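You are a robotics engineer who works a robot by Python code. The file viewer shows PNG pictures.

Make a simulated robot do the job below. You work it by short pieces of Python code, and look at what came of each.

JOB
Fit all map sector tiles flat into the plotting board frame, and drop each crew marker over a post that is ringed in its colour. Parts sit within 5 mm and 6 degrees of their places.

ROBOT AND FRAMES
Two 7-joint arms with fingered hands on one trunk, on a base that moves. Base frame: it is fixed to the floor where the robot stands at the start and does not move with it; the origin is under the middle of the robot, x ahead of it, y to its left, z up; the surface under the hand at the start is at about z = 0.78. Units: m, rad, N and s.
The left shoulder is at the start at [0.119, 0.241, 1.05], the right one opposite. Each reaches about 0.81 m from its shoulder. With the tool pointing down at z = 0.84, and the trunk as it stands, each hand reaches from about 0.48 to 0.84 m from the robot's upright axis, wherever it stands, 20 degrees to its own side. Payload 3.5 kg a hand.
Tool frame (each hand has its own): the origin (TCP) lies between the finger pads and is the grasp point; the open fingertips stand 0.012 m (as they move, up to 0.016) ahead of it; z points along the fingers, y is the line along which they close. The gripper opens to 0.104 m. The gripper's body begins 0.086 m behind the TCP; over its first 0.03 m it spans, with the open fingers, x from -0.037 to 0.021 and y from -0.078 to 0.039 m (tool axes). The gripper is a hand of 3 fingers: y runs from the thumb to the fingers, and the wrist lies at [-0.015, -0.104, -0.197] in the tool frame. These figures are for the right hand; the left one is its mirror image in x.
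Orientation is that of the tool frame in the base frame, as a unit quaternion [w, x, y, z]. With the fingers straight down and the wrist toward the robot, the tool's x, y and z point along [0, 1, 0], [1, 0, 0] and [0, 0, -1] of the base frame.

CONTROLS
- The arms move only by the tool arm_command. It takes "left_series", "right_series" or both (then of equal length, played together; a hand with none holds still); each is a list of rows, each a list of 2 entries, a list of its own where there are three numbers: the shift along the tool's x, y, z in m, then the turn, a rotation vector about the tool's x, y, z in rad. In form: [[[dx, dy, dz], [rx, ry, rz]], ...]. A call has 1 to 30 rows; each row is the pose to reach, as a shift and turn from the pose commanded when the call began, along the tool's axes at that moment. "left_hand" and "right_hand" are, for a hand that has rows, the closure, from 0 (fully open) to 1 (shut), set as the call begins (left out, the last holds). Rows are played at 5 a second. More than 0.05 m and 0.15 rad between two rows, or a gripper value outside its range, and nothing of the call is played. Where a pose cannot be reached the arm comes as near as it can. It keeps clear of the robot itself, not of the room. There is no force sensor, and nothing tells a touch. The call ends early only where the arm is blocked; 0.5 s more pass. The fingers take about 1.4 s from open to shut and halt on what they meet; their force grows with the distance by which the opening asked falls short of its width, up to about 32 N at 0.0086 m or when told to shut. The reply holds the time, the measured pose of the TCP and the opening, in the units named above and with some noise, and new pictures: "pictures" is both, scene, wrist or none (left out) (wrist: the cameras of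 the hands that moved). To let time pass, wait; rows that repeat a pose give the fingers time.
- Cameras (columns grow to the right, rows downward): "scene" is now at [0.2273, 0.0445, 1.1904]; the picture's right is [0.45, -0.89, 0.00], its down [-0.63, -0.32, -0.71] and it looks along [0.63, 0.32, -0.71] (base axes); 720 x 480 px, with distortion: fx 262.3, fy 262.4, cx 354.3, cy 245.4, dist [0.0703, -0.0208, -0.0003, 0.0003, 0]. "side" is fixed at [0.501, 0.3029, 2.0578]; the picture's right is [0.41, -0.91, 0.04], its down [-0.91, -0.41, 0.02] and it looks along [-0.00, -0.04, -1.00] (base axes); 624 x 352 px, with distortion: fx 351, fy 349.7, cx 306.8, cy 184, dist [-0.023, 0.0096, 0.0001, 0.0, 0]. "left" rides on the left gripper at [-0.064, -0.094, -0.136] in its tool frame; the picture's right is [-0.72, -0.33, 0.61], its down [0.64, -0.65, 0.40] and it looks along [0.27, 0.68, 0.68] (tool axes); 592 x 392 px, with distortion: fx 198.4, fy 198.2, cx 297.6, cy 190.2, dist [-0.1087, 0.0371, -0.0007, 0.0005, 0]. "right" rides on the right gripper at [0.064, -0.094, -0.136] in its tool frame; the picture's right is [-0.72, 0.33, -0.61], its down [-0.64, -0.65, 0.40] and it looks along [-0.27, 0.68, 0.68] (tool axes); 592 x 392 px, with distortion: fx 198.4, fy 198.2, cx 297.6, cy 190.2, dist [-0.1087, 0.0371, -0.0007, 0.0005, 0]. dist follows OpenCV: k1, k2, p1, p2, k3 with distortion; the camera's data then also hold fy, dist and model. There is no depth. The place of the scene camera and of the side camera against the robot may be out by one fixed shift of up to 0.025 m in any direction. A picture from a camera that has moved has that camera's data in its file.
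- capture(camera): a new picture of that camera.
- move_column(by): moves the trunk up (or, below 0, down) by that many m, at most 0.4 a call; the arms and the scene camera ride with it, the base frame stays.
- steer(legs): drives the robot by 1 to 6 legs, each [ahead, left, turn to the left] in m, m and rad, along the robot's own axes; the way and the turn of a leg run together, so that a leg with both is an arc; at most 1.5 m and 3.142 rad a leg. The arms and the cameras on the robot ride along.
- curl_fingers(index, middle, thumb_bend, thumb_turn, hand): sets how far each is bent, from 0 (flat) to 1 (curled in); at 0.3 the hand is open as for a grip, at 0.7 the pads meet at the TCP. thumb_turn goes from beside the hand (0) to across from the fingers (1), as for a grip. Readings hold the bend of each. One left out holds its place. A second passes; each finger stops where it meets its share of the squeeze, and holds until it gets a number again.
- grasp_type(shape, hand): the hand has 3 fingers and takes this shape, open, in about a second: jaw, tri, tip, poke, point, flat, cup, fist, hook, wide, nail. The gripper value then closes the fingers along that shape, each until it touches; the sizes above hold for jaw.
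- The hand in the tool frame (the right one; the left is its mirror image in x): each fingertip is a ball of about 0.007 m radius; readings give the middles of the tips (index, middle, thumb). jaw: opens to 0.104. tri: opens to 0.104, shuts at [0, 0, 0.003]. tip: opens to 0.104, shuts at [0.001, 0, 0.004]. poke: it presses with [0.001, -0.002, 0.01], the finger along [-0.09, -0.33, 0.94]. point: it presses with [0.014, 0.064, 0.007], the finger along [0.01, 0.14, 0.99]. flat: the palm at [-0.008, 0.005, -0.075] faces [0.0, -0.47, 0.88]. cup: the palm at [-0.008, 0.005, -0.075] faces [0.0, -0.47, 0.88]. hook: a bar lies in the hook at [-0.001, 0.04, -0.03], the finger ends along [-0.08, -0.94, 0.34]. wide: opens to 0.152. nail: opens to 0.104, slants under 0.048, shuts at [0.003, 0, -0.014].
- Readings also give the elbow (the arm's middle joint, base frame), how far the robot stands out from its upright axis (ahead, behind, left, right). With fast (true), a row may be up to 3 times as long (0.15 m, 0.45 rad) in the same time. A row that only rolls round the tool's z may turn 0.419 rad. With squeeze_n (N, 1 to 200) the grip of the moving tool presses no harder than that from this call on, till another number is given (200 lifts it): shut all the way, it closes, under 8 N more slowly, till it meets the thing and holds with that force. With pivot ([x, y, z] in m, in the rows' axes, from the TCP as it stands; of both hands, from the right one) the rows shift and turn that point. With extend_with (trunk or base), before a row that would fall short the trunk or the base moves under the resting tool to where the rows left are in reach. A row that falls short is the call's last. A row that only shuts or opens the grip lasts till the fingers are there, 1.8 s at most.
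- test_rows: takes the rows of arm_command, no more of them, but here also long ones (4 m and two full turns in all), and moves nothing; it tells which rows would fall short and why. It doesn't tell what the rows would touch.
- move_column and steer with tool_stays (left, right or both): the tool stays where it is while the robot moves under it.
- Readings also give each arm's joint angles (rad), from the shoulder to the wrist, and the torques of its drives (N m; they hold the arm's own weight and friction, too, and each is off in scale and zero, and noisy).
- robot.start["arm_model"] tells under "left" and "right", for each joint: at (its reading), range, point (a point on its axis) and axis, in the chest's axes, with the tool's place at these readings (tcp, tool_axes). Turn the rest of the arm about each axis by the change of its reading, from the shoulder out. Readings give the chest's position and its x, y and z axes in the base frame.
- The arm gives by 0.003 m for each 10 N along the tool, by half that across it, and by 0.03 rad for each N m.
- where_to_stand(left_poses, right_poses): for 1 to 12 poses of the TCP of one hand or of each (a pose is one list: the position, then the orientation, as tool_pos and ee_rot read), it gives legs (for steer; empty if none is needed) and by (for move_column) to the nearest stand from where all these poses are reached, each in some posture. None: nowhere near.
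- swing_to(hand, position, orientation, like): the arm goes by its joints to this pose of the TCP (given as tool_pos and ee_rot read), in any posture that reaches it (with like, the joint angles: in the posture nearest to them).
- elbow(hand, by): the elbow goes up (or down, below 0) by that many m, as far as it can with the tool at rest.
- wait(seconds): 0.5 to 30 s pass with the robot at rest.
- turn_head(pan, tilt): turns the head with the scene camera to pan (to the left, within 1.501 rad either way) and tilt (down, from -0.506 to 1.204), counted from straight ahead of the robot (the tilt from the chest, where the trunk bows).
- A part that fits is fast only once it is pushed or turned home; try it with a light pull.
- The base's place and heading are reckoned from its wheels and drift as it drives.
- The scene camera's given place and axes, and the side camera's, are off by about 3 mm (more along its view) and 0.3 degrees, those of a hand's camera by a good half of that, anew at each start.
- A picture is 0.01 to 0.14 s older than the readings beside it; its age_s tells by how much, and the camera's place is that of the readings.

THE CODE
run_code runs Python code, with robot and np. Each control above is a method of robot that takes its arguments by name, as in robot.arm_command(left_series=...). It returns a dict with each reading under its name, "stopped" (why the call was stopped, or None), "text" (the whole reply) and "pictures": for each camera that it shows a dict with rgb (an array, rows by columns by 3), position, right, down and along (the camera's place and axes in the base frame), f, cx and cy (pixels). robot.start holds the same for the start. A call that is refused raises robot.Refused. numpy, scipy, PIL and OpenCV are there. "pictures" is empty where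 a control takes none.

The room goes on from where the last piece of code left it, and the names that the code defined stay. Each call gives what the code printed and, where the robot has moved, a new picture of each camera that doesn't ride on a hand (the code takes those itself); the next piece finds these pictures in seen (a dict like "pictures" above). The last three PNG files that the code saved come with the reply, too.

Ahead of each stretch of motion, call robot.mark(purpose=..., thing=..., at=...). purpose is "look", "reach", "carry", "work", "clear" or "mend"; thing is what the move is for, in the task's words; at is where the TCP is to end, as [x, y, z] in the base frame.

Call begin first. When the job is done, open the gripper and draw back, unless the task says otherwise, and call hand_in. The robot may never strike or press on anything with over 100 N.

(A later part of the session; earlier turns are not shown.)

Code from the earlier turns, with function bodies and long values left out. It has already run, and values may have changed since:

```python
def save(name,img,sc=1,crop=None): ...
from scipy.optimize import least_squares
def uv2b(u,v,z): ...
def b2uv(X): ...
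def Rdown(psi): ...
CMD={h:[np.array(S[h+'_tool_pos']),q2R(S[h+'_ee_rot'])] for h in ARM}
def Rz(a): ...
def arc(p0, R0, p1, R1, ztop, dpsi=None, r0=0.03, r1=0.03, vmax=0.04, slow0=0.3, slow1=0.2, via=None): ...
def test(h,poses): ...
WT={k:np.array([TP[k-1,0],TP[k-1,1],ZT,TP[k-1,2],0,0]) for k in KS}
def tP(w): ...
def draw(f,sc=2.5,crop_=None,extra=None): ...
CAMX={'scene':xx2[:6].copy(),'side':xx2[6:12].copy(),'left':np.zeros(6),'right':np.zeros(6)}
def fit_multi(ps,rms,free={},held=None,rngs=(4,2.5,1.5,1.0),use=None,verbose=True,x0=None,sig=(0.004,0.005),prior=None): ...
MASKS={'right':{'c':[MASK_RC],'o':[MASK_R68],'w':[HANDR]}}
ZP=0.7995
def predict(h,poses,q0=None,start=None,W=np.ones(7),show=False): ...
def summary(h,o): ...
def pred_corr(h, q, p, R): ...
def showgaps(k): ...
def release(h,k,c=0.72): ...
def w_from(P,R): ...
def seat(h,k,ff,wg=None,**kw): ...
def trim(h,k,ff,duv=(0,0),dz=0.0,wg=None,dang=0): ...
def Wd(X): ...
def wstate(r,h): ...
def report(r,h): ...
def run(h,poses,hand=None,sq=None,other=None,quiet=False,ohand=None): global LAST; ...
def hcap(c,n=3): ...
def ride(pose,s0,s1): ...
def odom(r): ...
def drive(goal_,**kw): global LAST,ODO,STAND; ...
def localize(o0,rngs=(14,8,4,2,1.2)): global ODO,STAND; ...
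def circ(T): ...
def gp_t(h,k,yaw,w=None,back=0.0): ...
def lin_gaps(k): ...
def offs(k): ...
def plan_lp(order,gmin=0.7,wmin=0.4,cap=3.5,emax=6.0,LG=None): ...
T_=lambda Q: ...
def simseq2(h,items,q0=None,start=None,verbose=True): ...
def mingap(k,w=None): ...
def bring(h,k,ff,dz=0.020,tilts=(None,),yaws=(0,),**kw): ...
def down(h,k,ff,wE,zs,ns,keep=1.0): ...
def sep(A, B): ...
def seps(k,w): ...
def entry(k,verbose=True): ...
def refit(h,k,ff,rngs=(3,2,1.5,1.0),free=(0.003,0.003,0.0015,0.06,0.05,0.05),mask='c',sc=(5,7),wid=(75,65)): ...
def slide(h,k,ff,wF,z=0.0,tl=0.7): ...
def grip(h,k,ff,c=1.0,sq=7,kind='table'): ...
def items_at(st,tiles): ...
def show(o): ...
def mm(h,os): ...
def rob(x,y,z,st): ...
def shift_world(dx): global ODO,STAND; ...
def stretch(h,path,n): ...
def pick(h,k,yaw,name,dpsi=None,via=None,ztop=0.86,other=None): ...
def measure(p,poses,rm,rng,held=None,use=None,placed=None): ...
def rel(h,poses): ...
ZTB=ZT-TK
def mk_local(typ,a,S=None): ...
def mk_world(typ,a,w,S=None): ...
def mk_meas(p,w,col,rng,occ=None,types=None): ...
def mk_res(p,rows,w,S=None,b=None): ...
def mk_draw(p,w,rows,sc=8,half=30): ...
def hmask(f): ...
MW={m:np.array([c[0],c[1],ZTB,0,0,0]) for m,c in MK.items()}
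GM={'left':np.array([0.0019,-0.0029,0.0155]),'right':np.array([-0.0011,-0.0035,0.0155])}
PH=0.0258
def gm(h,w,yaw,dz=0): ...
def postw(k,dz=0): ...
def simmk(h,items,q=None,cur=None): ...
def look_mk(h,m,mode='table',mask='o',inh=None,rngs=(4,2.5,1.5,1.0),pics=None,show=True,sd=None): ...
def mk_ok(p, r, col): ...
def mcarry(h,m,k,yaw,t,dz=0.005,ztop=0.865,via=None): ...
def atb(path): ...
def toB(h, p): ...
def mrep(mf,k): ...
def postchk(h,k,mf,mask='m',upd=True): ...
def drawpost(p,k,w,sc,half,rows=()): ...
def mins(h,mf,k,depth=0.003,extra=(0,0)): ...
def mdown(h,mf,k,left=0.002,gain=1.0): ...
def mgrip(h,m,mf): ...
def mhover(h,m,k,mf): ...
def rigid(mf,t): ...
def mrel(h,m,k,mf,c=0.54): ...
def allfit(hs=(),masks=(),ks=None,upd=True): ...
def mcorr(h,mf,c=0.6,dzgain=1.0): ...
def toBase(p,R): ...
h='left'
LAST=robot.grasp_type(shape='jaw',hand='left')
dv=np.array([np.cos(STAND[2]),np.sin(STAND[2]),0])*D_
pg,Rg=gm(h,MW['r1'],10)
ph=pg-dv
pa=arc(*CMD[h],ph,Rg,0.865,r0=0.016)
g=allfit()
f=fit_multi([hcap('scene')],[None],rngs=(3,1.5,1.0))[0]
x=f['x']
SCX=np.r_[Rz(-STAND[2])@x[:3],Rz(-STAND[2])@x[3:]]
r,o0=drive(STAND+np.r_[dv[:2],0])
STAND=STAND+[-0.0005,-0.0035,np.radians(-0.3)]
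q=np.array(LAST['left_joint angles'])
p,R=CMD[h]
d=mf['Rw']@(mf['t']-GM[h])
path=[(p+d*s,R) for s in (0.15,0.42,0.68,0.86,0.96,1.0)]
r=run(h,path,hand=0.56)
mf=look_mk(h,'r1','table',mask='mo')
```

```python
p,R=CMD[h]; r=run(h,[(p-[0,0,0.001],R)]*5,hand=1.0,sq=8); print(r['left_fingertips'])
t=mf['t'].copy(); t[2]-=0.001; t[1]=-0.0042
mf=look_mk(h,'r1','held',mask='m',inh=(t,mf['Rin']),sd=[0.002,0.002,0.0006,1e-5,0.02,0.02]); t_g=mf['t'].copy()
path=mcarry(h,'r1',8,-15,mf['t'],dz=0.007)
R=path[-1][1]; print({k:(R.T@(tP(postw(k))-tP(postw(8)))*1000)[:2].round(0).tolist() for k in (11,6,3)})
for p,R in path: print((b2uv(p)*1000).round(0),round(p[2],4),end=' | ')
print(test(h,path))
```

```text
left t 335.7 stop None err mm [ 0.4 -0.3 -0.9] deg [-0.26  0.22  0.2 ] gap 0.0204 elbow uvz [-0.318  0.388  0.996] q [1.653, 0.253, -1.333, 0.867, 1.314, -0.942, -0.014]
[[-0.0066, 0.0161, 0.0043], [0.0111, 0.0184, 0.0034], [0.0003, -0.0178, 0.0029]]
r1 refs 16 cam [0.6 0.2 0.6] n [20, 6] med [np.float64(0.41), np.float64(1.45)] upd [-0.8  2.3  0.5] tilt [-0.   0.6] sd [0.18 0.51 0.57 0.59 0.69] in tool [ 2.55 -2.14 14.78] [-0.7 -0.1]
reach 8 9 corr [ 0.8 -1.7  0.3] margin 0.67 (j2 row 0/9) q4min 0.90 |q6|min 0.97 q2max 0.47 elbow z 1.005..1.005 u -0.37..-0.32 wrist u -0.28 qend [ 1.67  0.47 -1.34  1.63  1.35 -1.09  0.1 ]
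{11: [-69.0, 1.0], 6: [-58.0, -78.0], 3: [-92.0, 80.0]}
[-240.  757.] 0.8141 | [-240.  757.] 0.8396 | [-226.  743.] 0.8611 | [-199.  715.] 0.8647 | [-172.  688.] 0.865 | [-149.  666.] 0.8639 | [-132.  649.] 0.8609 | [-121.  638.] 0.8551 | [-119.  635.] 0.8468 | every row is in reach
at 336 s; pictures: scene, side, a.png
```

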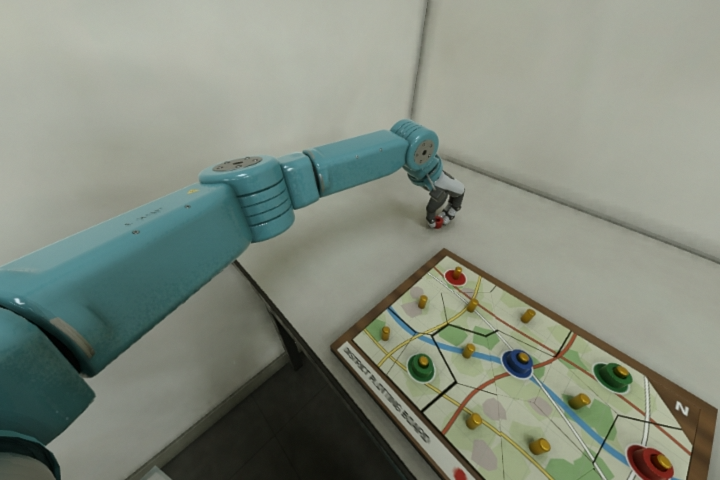

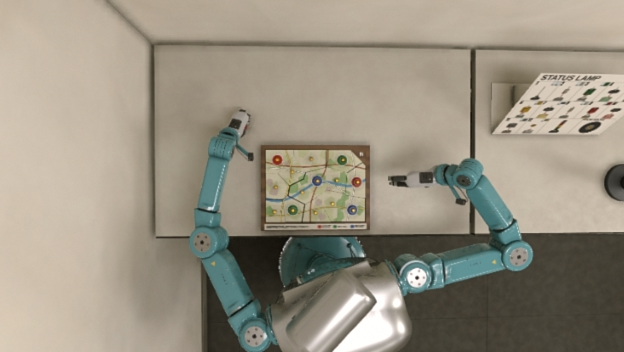

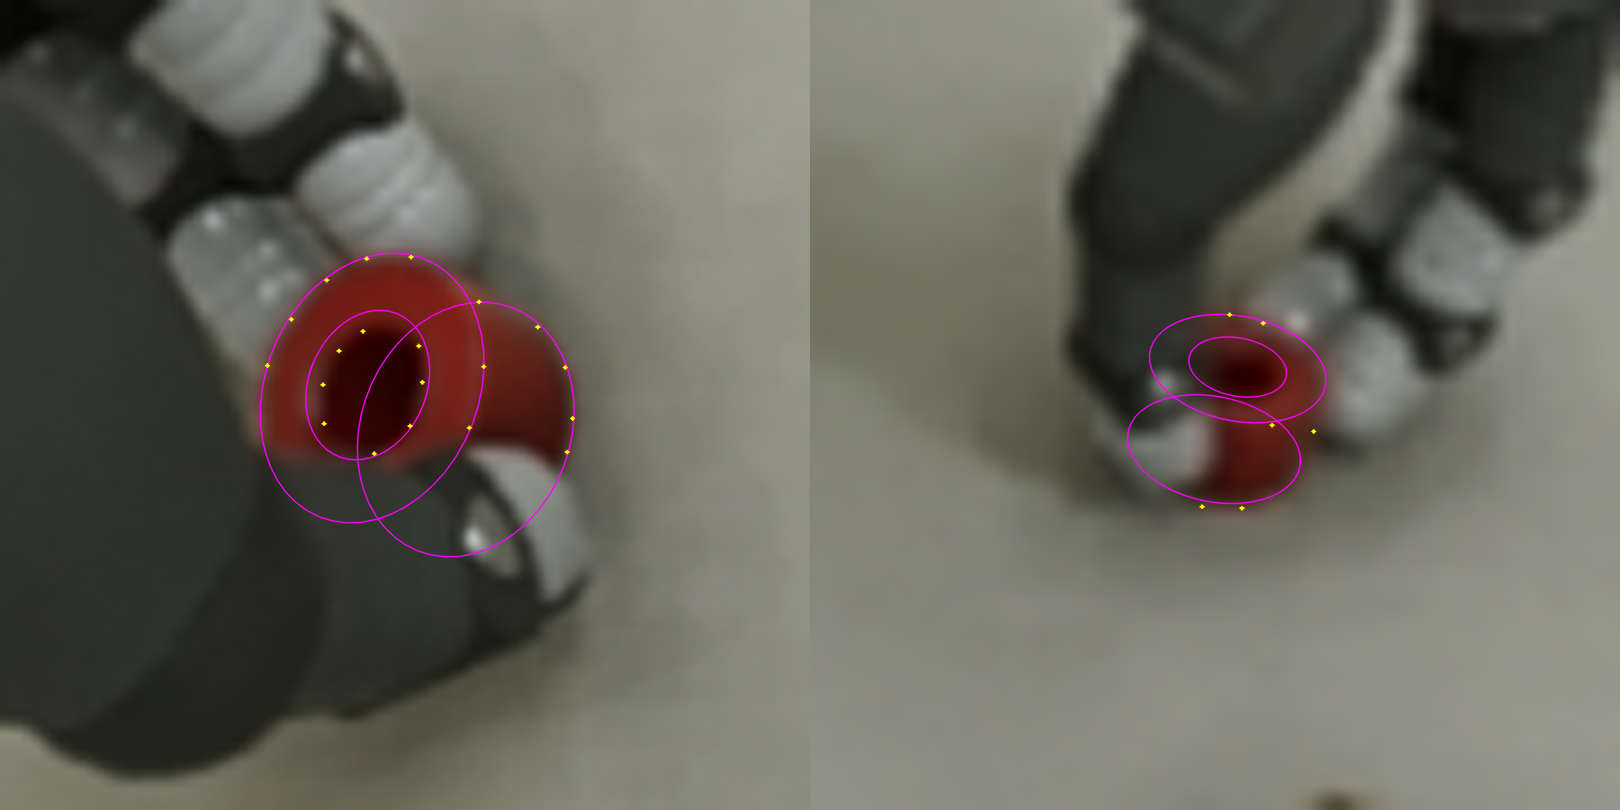

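```python
robot.mark(purpose='carry',thing='red crew marker',at=toB(h,path[-1][0]-[0,0,0.028]))
r=run(h,path); print(r['left_fingertips'])
mf=mhover(h,'r1',8,mf); mrep(rigid(mf,t_g),8)
```

```text
left t 338.0 stop None err mm [-0.3  1.6 -1.4] deg [-0.46  0.23  0.28] gap 0.0205 elbow uvz [-0.37   0.349  1.004] q [1.665, 0.457, -1.342, 1.609, 1.358, -1.08, 0.096]
[[-0.0066, 0.0161, 0.0043], [0.011, 0.0165, 0.0042], [0.0003, -0.0178, 0.0029]]
r1 refs 187 cam [-0.2 -3.3 -0.1] n [18, 23] med [np.float64(0.47), np.float64(0.41)] upd [-1.4 -1.3  1.6] tilt [-0.5  2.8] sd [0.17 0.43 0.4  0.58 0.81] in tool [ 2.81 -4.04 13.14] [-2.2  2.2]
post 8 shift [ 0.24 -0.28  0.17] sd [0.08 0.16] n [14, 16]
marker bottom - post top (u,v,z) mm [-1.98  1.58  6.45] tilt [-0.5  2.8]
marker bottom - post top (u,v,z) mm [-0.58  2.89  4.82] tilt [0. 0.]
at 338 s; pictures: scene, side, a.png
```

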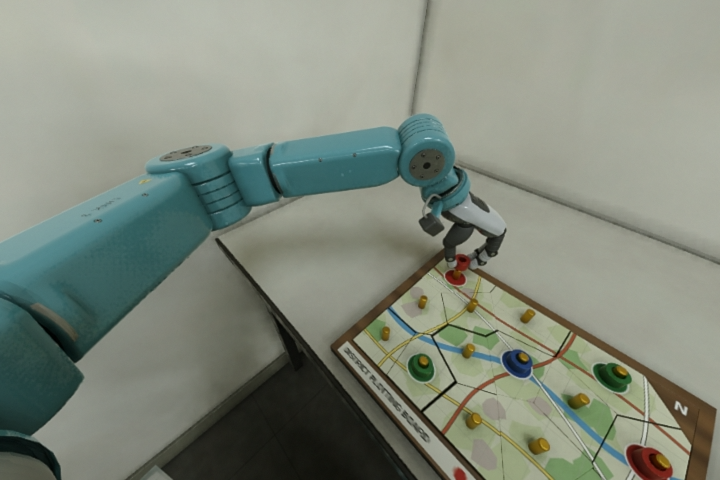

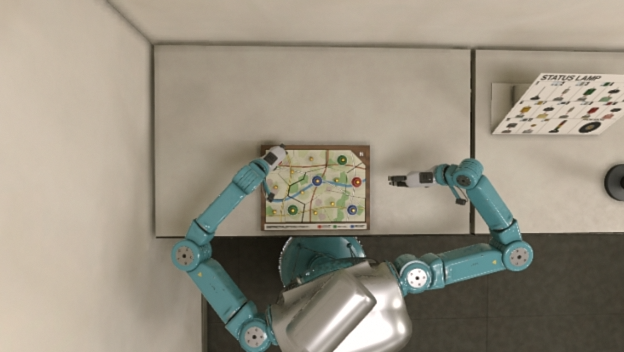

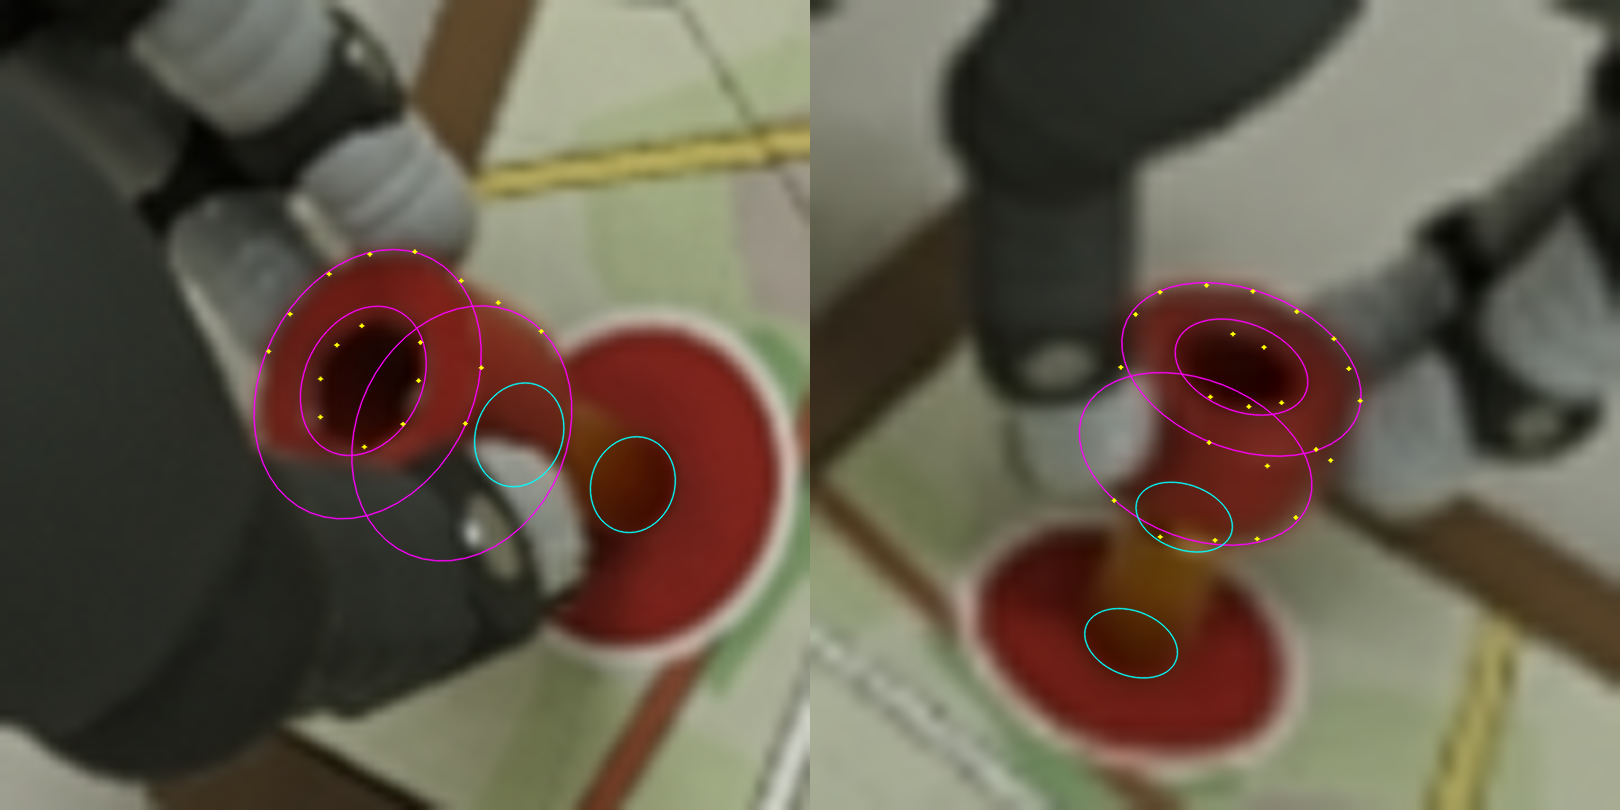

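```python
ims=[]
for z in (0.0135,0.0145,0.0155):
    # marker upright, height in the hand fixed; only its sideways place is fitted
    def W_(x): return rigid(mf,np.array([x[0],x[1],z]))['w']
    s=least_squares(lambda x:mk_res(mf['ps'][0],mf['rows'][0],W_(x)),t_g[:2],loss='soft_l1',x_scale=0.001); w=W_(s.x)
    s2=least_squares(lambda x:mk_res(mf['ps'][1],mf['rows'][1],W_(x)),t_g[:2],loss='soft_l1',x_scale=0.001); w2=W_(s2.x)
    print(z,'hand',((w-postw(8,PH))[:3]*1000).round(2),round(s.cost,1),'scene',((w2-postw(8,PH))[:3]*1000).round(2),round(s2.cost,1))
    ims.append(drawpost(mf['ps'][1],8,w,14,19))
save('a.png',np.hstack(ims))
```

```text
0.0135 hand [-0.18  1.83  6.1 ] 38.3 scene [-0.31  2.02  6.1 ] 55.8
0.0145 hand [-0.03  2.67  5.1 ] 41.3 scene [-0.57  3.04  5.1 ] 57.2
0.0155 hand [0.12 3.51 4.1 ] 44.3 scene [-0.82  4.05  4.09] 58.7
at 338 s; pictures: a.png
```

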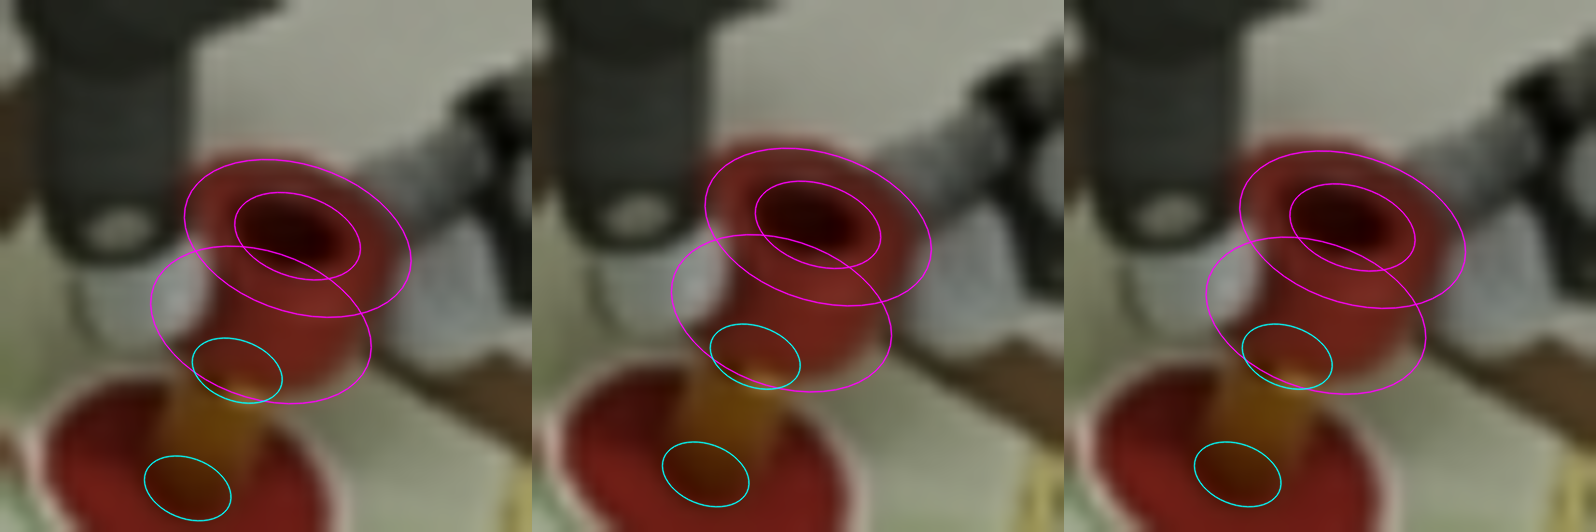

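```python
ims=[]
for z in (0.0135,0.0145,0.0155):
    def W_(x): w=rigid(mf,np.array([x[0],x[1],z]))['w']; w[3]=mf['w'][3]; w[4:]=x[2:]; return w
    o=[]
    for idx in ([0],[1],[0,1]):
        s=least_squares(lambda x:np.concatenate([mk_res(mf['ps'][i],mf['rows'][i],W_(x)) for i in idx]+[x[2:]/0.02]),np.r_[t_g[:2],0,0],loss='soft_l1',x_scale=0.001); w=W_(s.x)
        o+=[((w-postw(8,PH))[:3]*1000).round(2),np.degrees(w[4:]).round(1),round(s.cost,1)]
    print(z,*o)
    ims.append(drawpost(mf['ps'][1],8,w,14,19))
save('a.png',np.hstack(ims))
```

```text
0.0135 [-1.83  1.86  6.09] [-0.6  2.4] 7.2 [-1.81  2.14  6.09] [0.5 0.9] 9.5 [-1.91  1.94  6.09] [-0.3  2.4] 17.6
0.0145 [-1.62  2.78  5.09] [-0.2  2. ] 6.8 [-2.08  3.18  5.09] [0.6 0.9] 10.2 [-1.79  2.9   5.09] [0.1 2. ] 23.1
0.0155 [-1.42  3.7   4.09] [0.1 1.6] 6.6 [-2.34  4.22  4.09] [0.7 0.8] 10.9 [-1.6   3.84  4.09] [0.4 1.4] 32.0
at 338 s; pictures: a.png
```

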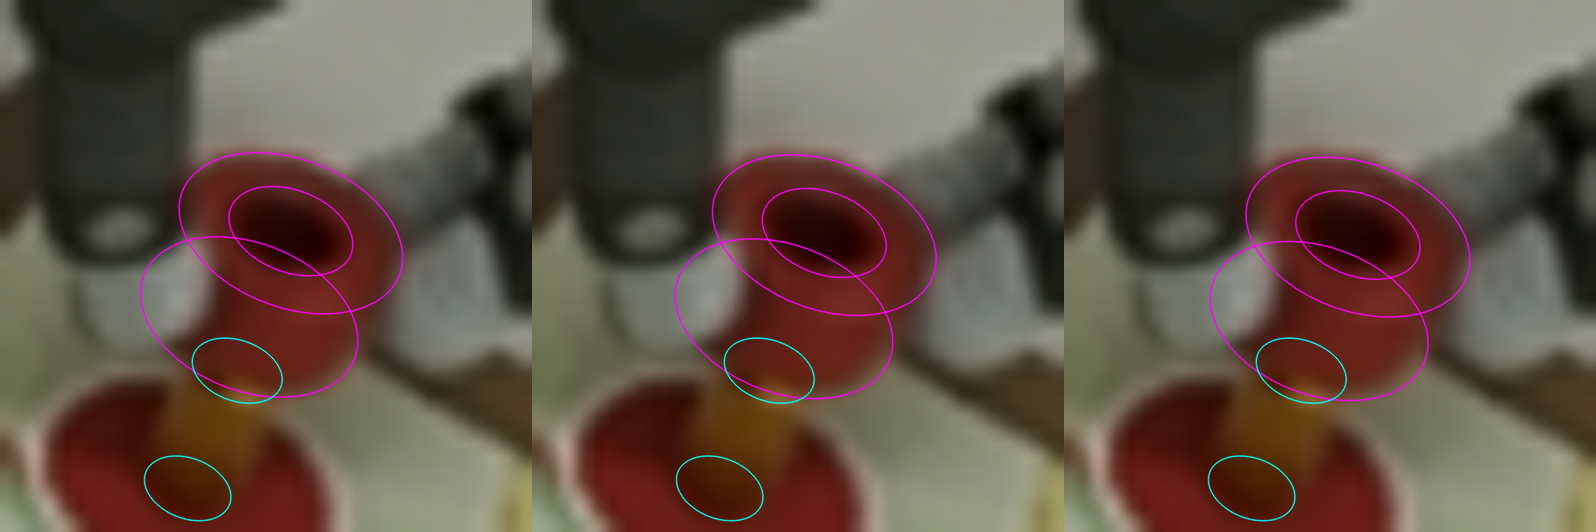

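```python
w=postw(8,PH)+np.array([-0.0016,0.0026,0.0053,0,0,0]); t_h=mf['Rw'].T@(tP(w)-mf['pw']); print(t_h*1000); mf=rigid(mf,t_h)
path=mins(h,mf,8,depth=0.0035,extra=(0.0002,-0.0002))
r=run(h,path); print(r['left_fingertips'])
mf=look_mk(h,'r1','held',mask='m',inh=(mf['t'],mf['Rin']),sd=[0.001,0.001,0.001,1e-5,0.02,0.02]); d=mrep(mf,8); mrep(rigid(mf,t_h),8)
```

```text
[ 3.1629 -3.0061 14.2933]
move [-1.6 -2.3 -8.8]
left t 339.5 stop None err mm [ 1.2  0.3 -0.5] deg [-0.46  0.23  0.28] gap 0.0197 elbow uvz [-0.366  0.344  1.002] q [1.649, 0.459, -1.349, 1.623, 1.339, -1.07, 0.108]
[[-0.0066, 0.0161, 0.0043], [0.011, 0.0165, 0.0042], [0.0, -0.0188, 0.0032]]
r1 refs 188 cam [ 0.5 -2.2 -0.5] n [17, 17] med [np.float64(0.62), np.float64(0.44)] upd [-0.8 -0.2  0.8] tilt [1.7 4.4] sd [0.2  0.48 0.48 0.62 0.82] in tool [ 3.66 -3.63 13.52] [-4.8  1.5]
marker bottom - post top (u,v,z) mm [ 0.28 -0.1  -2.27] tilt [1.7 4.4]
marker bottom - post top (u,v,z) mm [ 1.07  0.07 -3.04] tilt [0. 0.]
at 340 s; pictures: scene, side, a.png
```

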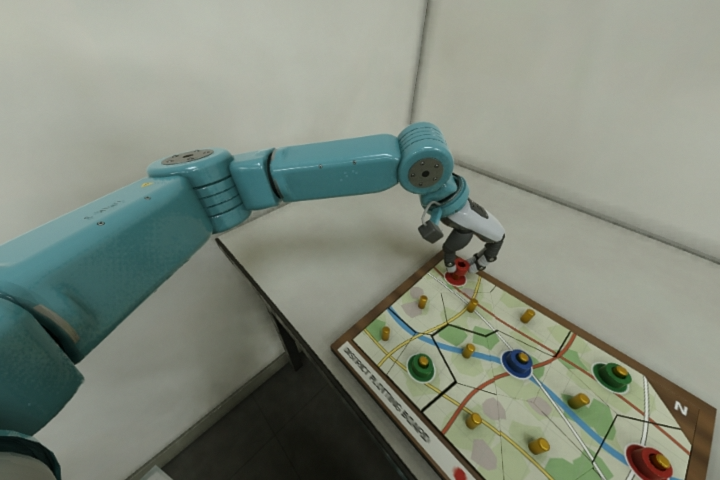

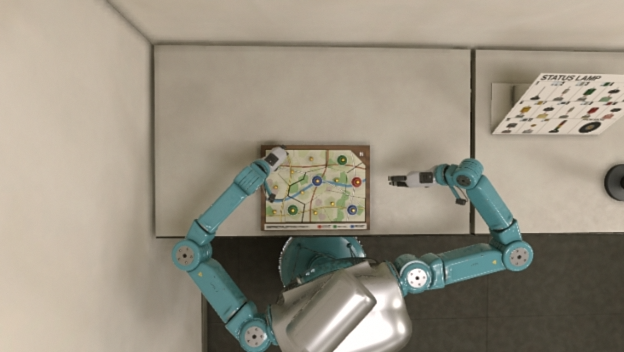

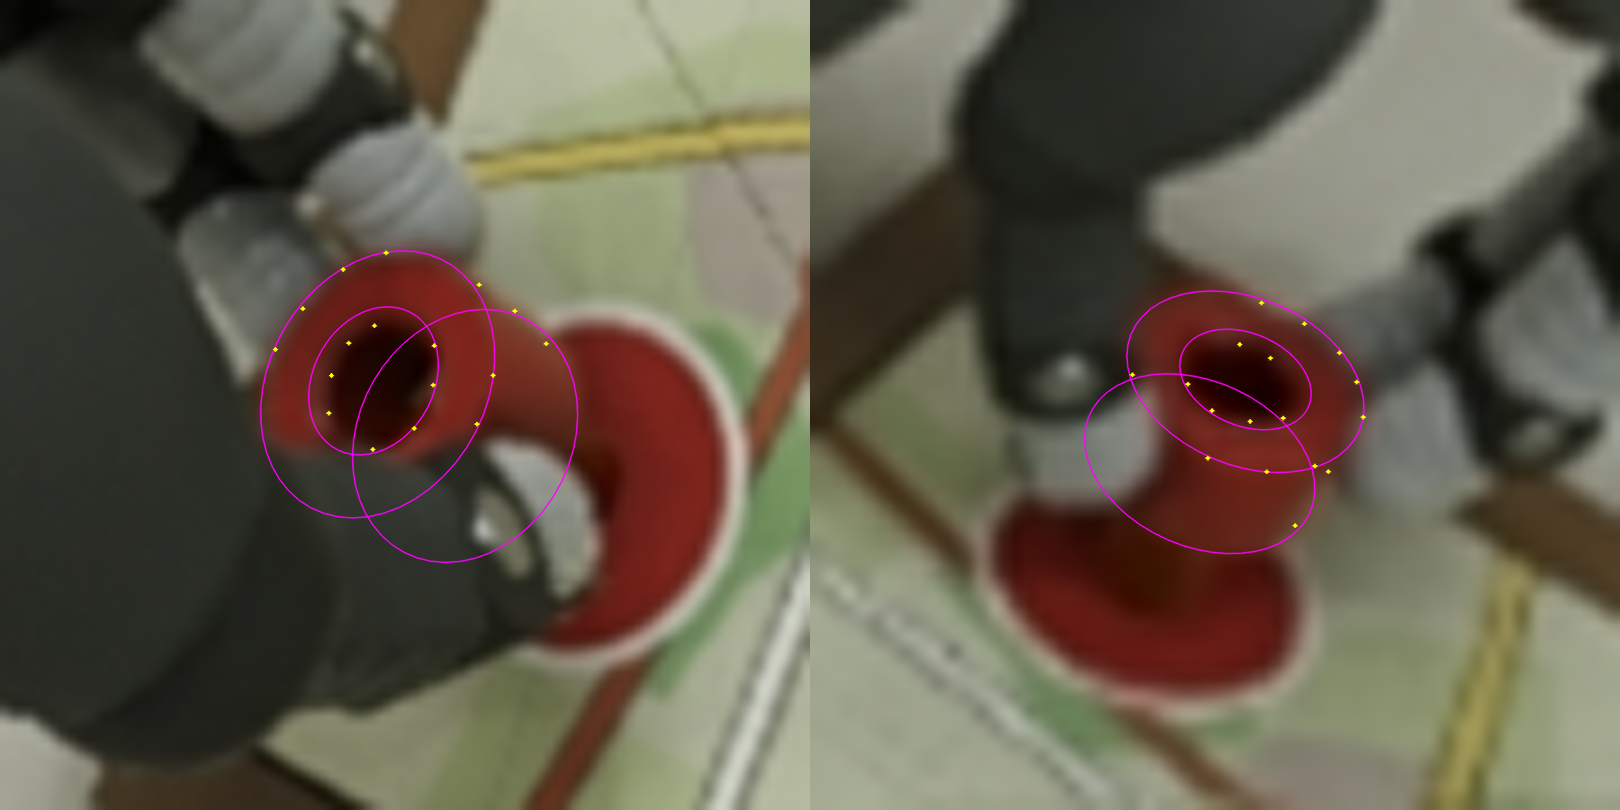

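```python
mf=rigid(mf,t_h)
path=mdown(h,mf,8,left=0.0025,gain=1.0)
r=run(h,path); print(r['left_fingertips'])
mf=look_mk(h,'r1','held',mask='m',inh=(mf['t'],mf['Rin']),sd=[0.001,0.001,0.001,1e-5,0.015,0.015]); d=mrep(mf,8); print('above tile',(mf['w'][2]-ZP)*1000)
```

```text
move [ -0.5   0.9 -20.3]
left t 341.0 stop None err mm [ 1.1  0.5 -0.7] deg [-0.46  0.23  0.28] gap 0.0201 elbow uvz [-0.37   0.343  0.989] q [1.611, 0.463, -1.361, 1.616, 1.311, -1.038, 0.098]
[[-0.0066, 0.0161, 0.0043], [0.011, 0.0165, 0.0042], [0.0, -0.0188, 0.0032]]
r1 refs 175 cam [ 1.6 -2.7 -1.3] n [12, 16] med [np.float64(0.24), np.float64(0.57)] upd [-0.4 -1.4  1.6] tilt [1.2 3. ] sd [0.3  0.54 0.5  0.66 1.12] in tool [ 2.51 -4.35 12.71] [-3.4  1. ]
marker bottom - post top (u,v,z) mm [ -0.44  -1.39 -21.13] tilt [1.2 3. ]
above tile 4.6667585768087605
at 341 s; pictures: scene, side, a.png
```

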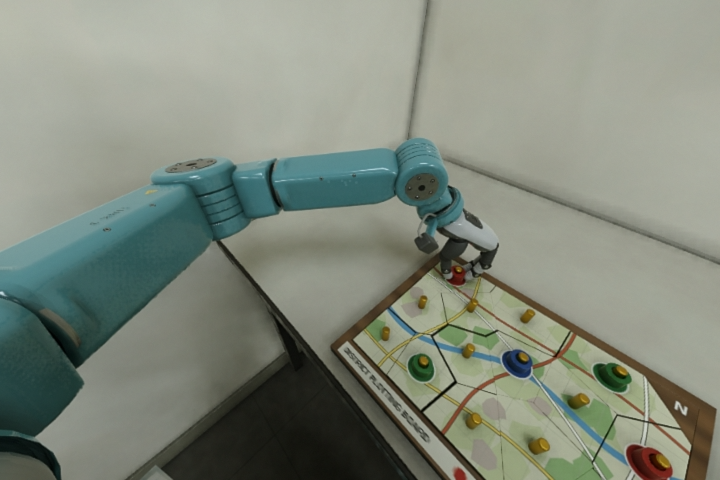

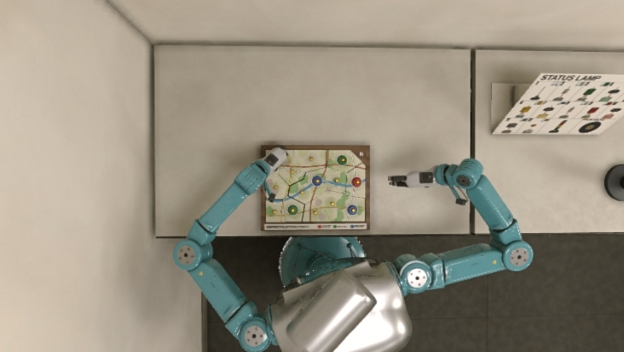

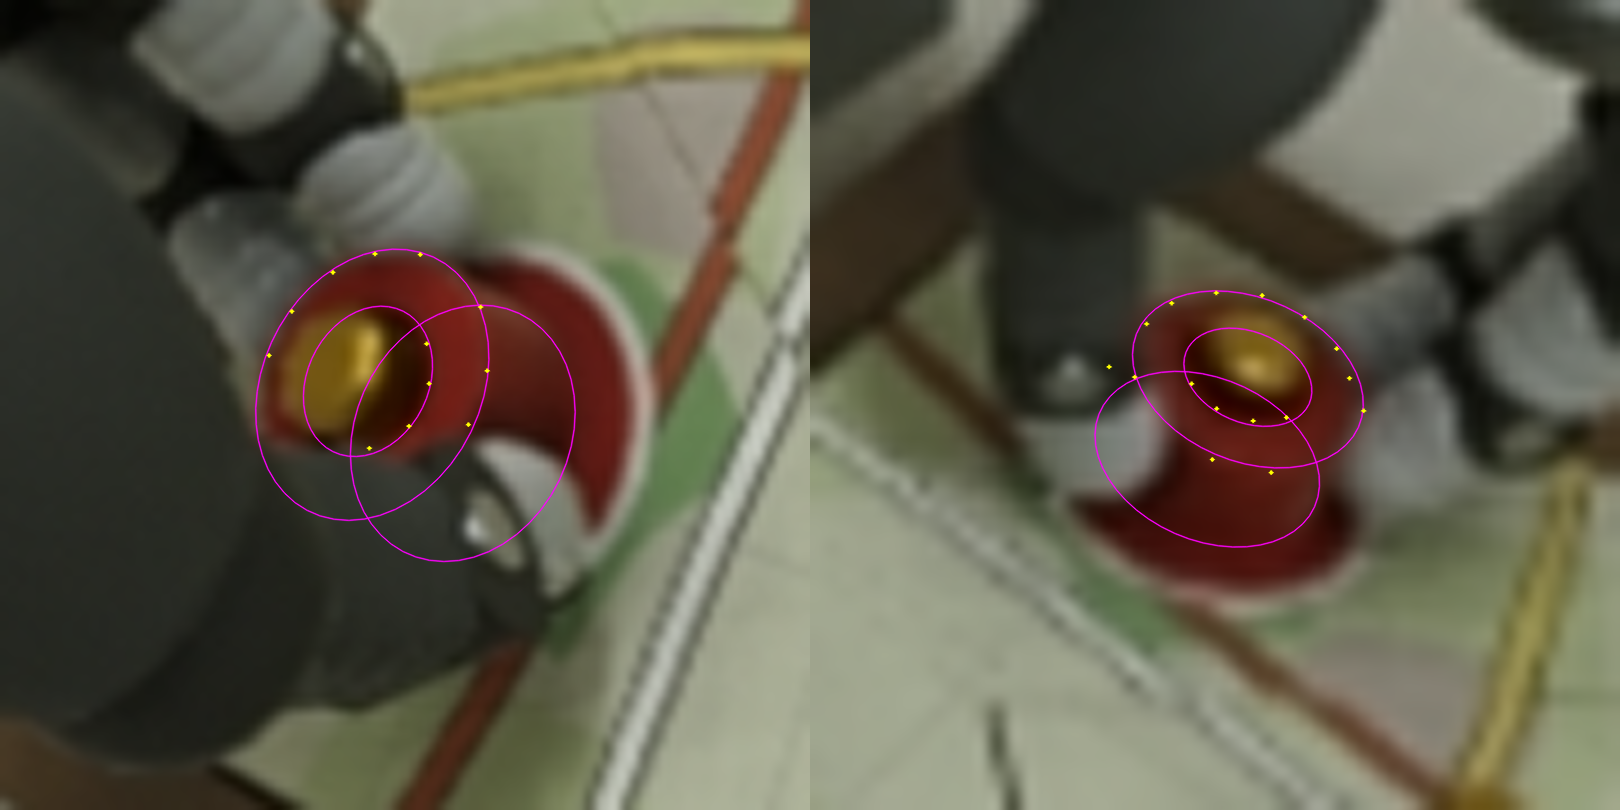

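```python
mf['w'][2]=ZP+0.0032
m2=mrel(h,'r1',8,mf,c=0.56)
g=allfit(['left','right'],['mo','jw'])
save('b.png',g[0]['p0']['rgb'],2); save('c.png',g[1]['p0']['rgb'],2)
```

```text
left t 342.1 stop None err mm [-1.1 -0.2  0.1] deg [-0.46  0.23  0.28] gap 0.0402 elbow uvz [-0.369  0.342  0.987] q [1.606, 0.464, -1.363, 1.625, 1.304, -1.035, 0.103]
r1 refs 152 cam [ 2.6 -2.7 -0.2] n [17, 13] med [np.float64(0.58), np.float64(1.9)] upd [ 0.8 -0.4 -0. ] tilt [ 0.5 -0.3] sd [0.2  0.61 0.83 0.57 0.6 ] in tool [ 3.17 -2.78 14.7 ] [-0.7 -0.9]
marker bottom - post top (u,v,z) mm [  0.84  -0.37 -25.84] tilt [ 0.5 -0.3]
left n 195 held 0 med 0.47 cam mm [ 0.5 -3.3 -0.6] deg [ 0.07 -0.2  -0.09]
right n 89 held 0 med 1.16 cam mm [-0.2  3.3  0.8] deg [ 0.21 -0.12 -0.05]
scene n 244 held 0 med 0.47 cam mm [-6.7 -7.7  0.5] deg [ 0.33 -0.09 -0.05]
1 moved [-0.5  0.6] 0.2 sd [0.12 0.09] off [1.1 0.8] 0.2 n [23, 2, 18]
2 moved [-1.4 -0.8] 0.6 sd [0.27 0.12] off [ 0.7 -0.4] 0.6 n [0, 2, 13]
3 moved [-0.  -0.4] -0.1 sd [0.13 0.11] off [-1.   1.3] 0.1 n [21, 2, 19]
4 moved [-0.1  0.2] -0.1 sd [0.26 0.15] off [-0.8 -1.2] -0.2 n [0, 10, 0]
5 moved [-0.  -1.5] 0.1 sd [0.18 0.09] off [0.6 0.8] 0.2 n [11, 4, 11]
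6 moved [-0.1 -1.2] -0.2 sd [0.09 0.14] off [-0.4  0.1] 0.1 n [51, 4, 14]
7 moved [ 0.3 -0.3] -0.1 sd [0.13 0.1 ] off [ 2. -0.] 0.0 n [15, 3, 7]
8 moved [-0.1 -1.4] -0.1 sd [0.18 0.2 ] off [-1.2 -0.5] 0.0 n [7, 0, 2]
9 moved [-0.1 -0.5] -0.0 sd [0.13 0.13] off [0.7 0.1] -0.1 n [14, 1, 32]
10 moved [-0.9 -0.3] 0.4 sd [0.15 0.08] off [ 0.9 -0.9] -0.5 n [0, 5, 16]
11 moved [ 0.2 -0.3] 0.6 sd [0.12 0.11] off [-0.5  2. ] -0.0 n [16, 2, 7]
12 moved [-0.7 -0.1] -0.1 sd [0.15 0.17] off [-1.6 -0.8] 0.0 n [0, 5, 22]
13 moved [-0.4  0.2] -0.2 sd [0.12 0.11] off [ 1.2 -1.5] -0.1 n [13, 12, 22]
14 moved [-0.2 -0.2] -0.0 sd [0.14 0.09] off [-1.4 -1.4] -0.0 n [0, 3, 10]
at 342 s; pictures: scene, side, a.png, b.png, c.png
```

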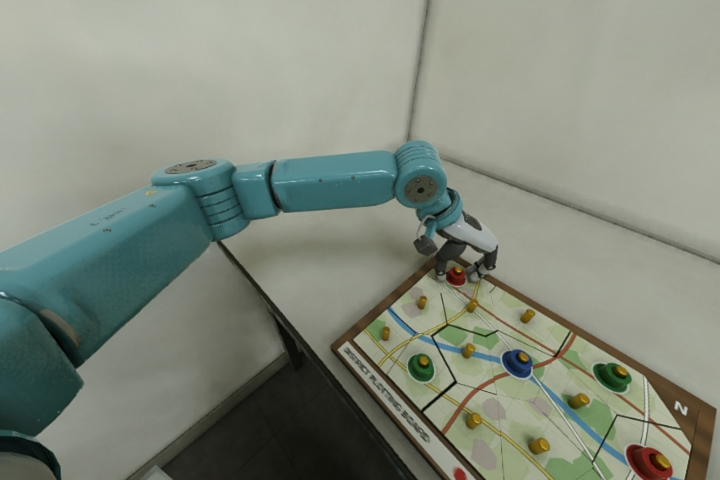

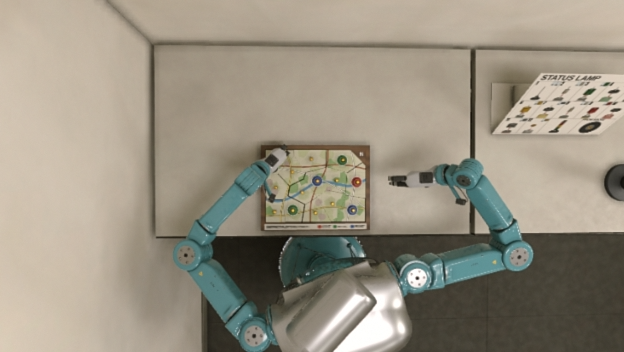

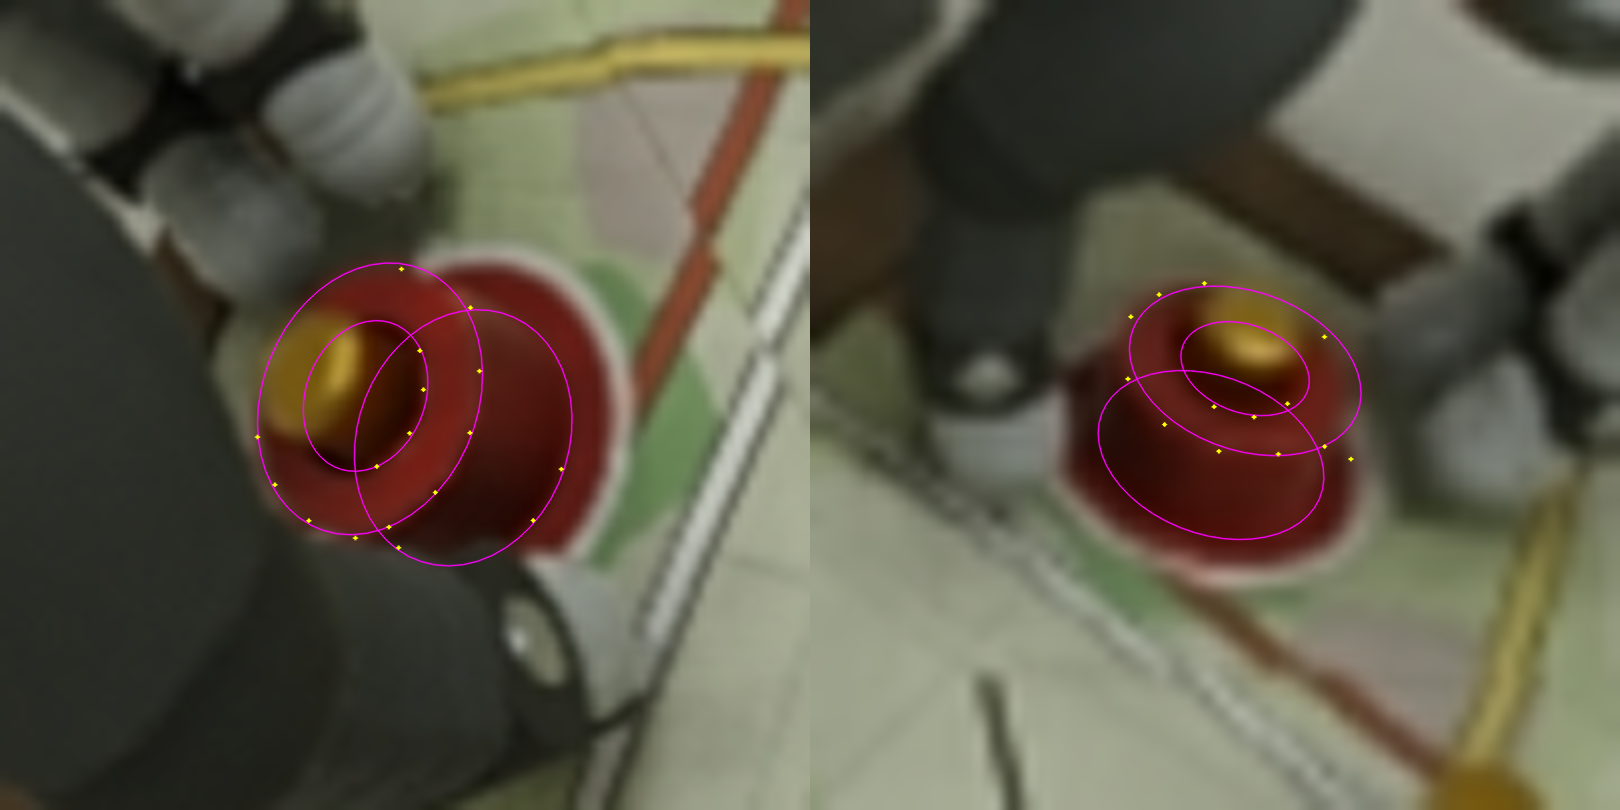

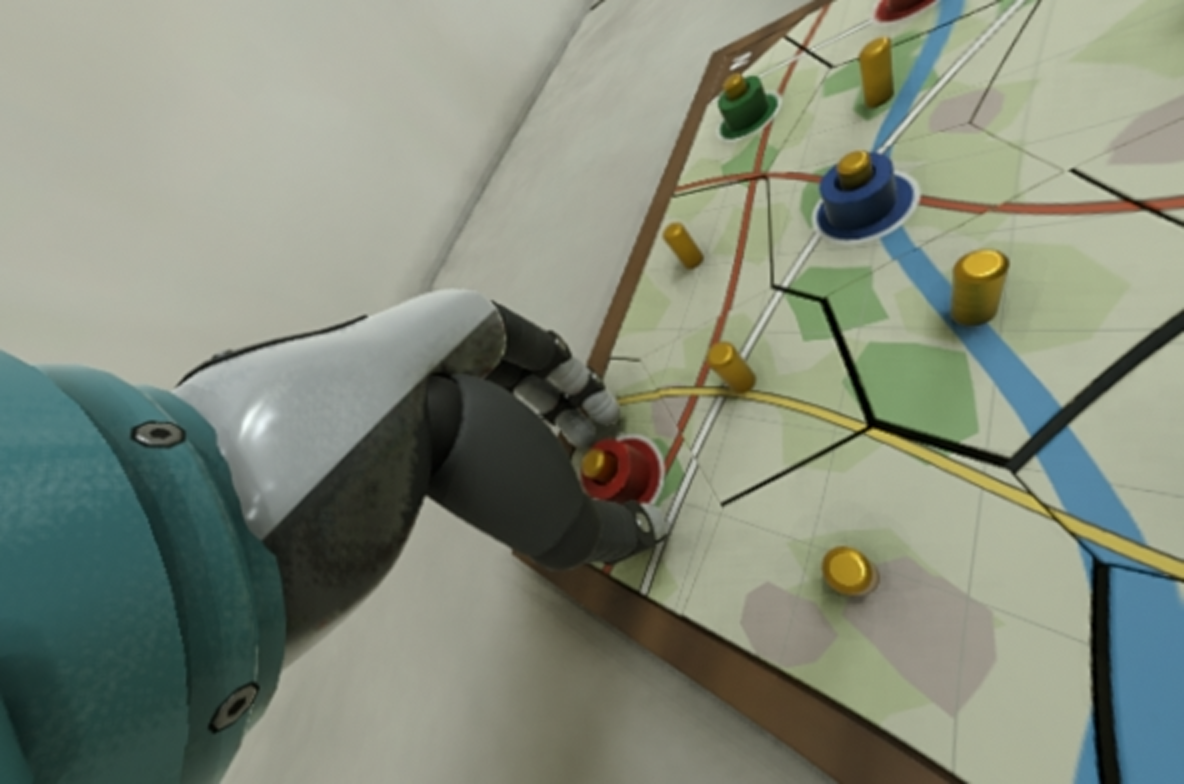

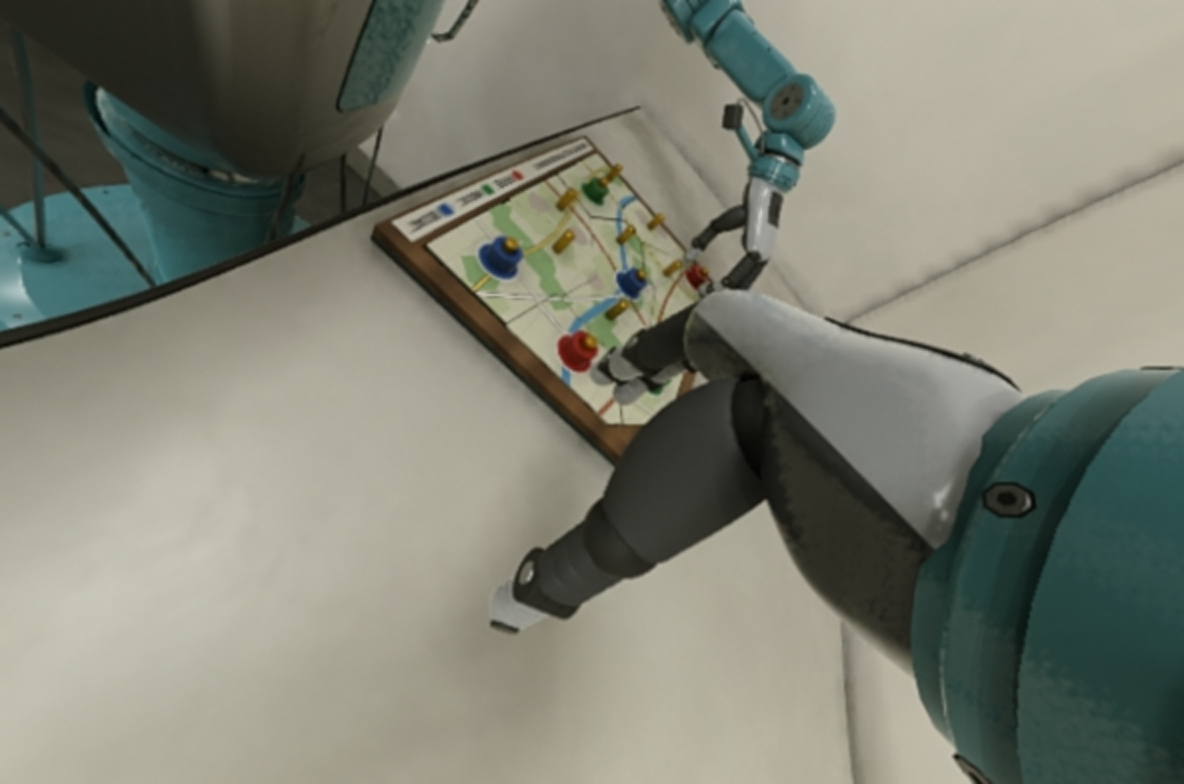

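```python
path=arc(*CMD[h],uv2b(-0.26,0.60,0.91),Rdown(np.radians(0)),0.88,r0=0.016)
print(summary(h,predict(h,path)),test(h,path))
for p,R in path: print((b2uv(p)*1000).round(0),round(p[2],4),end=' | ')
o=predict(h,path); assert b2uv(np.array([x[1] for x in o]))[:,0].min()>-0.47
robot.mark(purpose='clear',thing='red crew marker',at=toB(h,path[-1][0]))
r=run(h,path,hand=0.0)
MASKS['left']['jw']=[[(595-x,y) for x,y in pl] for pl in MASKS['right']['jw']]
g=allfit(['left','right'],['jw','jw'])
vs=hcap('scene',5); sd_=hcap('side',5)
save('a.png',vs['rgb'],3,crop=(320,230,720,480)); save('b.png',sd_['rgb'],8,crop=(245,130,385,245)); save('c.png',g[0]['p0']['rgb'],2)
```

```text
margin 0.77 (j4 row 6/8) q4min 1.64 |q6|min 1.06 q2max 0.81 elbow z 0.997..1.035 u -0.44..-0.37 wrist u -0.32 qend [ 1.74  0.81 -1.23  1.75  1.45 -1.2   0.14] every row is in reach
[-118.  633.] 0.8322 | [-118.  633.] 0.8575 | [-139.  628.] 0.8808 | [-174.  620.] 0.8917 | [-206.  612.] 0.8986 | [-231.  607.] 0.9039 | [-249.  603.] 0.9077 | [-260.  600.] 0.91 | left t 344.2 stop None err mm [ 0.9 -0.7 -1.5] deg [-0.24 -0.08  0.14] gap 0.0977 elbow uvz [-0.44   0.272  1.035] q [1.742, 0.806, -1.241, 1.742, 1.449, -1.19, 0.148]
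left n 130 held 0 med 0.5 cam mm [ 1.8 -1.4 -3. ] deg [-0.19 -0.25 -0.05]
right n 87 held 0 med 0.83 cam mm [0.1 3.4 0.8] deg [ 0.18 -0.07 -0.05]
scene n 246 held 0 med 0.34 cam mm [-6.1 -8.4  0.8] deg [ 0.36 -0.04 -0.02]
1 moved [-0.2  0.6] 0.1 sd [0.13 0.13] off [1.4 0.8] 0.0 n [18, 2, 18]
2 moved [-1.1 -0.8] 0.6 sd [0.27 0.12] off [ 1.  -0.3] 0.5 n [0, 2, 13]
3 moved [ 0.2 -0.2] -0.1 sd [0.15 0.16] off [-0.7  1.5] 0.1 n [17, 2, 19]
4 moved [-0.   0.2] -0.1 sd [0.24 0.14] off [-0.7 -1.2] -0.2 n [0, 10, 0]
5 moved [-0.3 -1.1] 0.3 sd [2.   0.42] off [0.3 1.1] 0.4 n [5, 2, 9]
6 moved [-0.2 -1.1] -0.3 sd [0.11 0.13] off [-0.6  0.2] -0.1 n [28, 4, 13]
7 moved [ 0.1 -0.1] -0.0 sd [0.21 0.13] off [1.8 0.2] 0.1 n [11, 3, 7]
8 moved [ 0.3 -1.2] -0.1 sd [0.14 0.14] off [-0.9 -0.3] 0.1 n [19, 1, 10]
9 moved [-0.  -0.9] -0.0 sd [0.17 0.25] off [ 0.8 -0.4] -0.1 n [10, 1, 33]
10 moved [-0.5 -0.3] 0.3 sd [0.15 0.08] off [ 1.3 -0.8] -0.5 n [0, 5, 16]
11 moved [0.9 0.2] 0.5 sd [0.13 0.11] off [0.2 2.5] -0.2 n [11, 2, 7]
12 moved [-0.3 -0. ] -0.1 sd [0.15 0.16] off [-1.3 -0.8] 0.1 n [0, 5, 20]
13 moved [-0.2  0.2] -0.2 sd [0.11 0.13] off [ 1.4 -1.5] -0.1 n [0, 10, 19]
14 moved [-0.  -0.2] 0.0 sd [0.15 0.09] off [-1.2 -1.3] 0.0 n [0, 3, 10]
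at 354 s; pictures: scene, side, a.png, b.png, c.png
```

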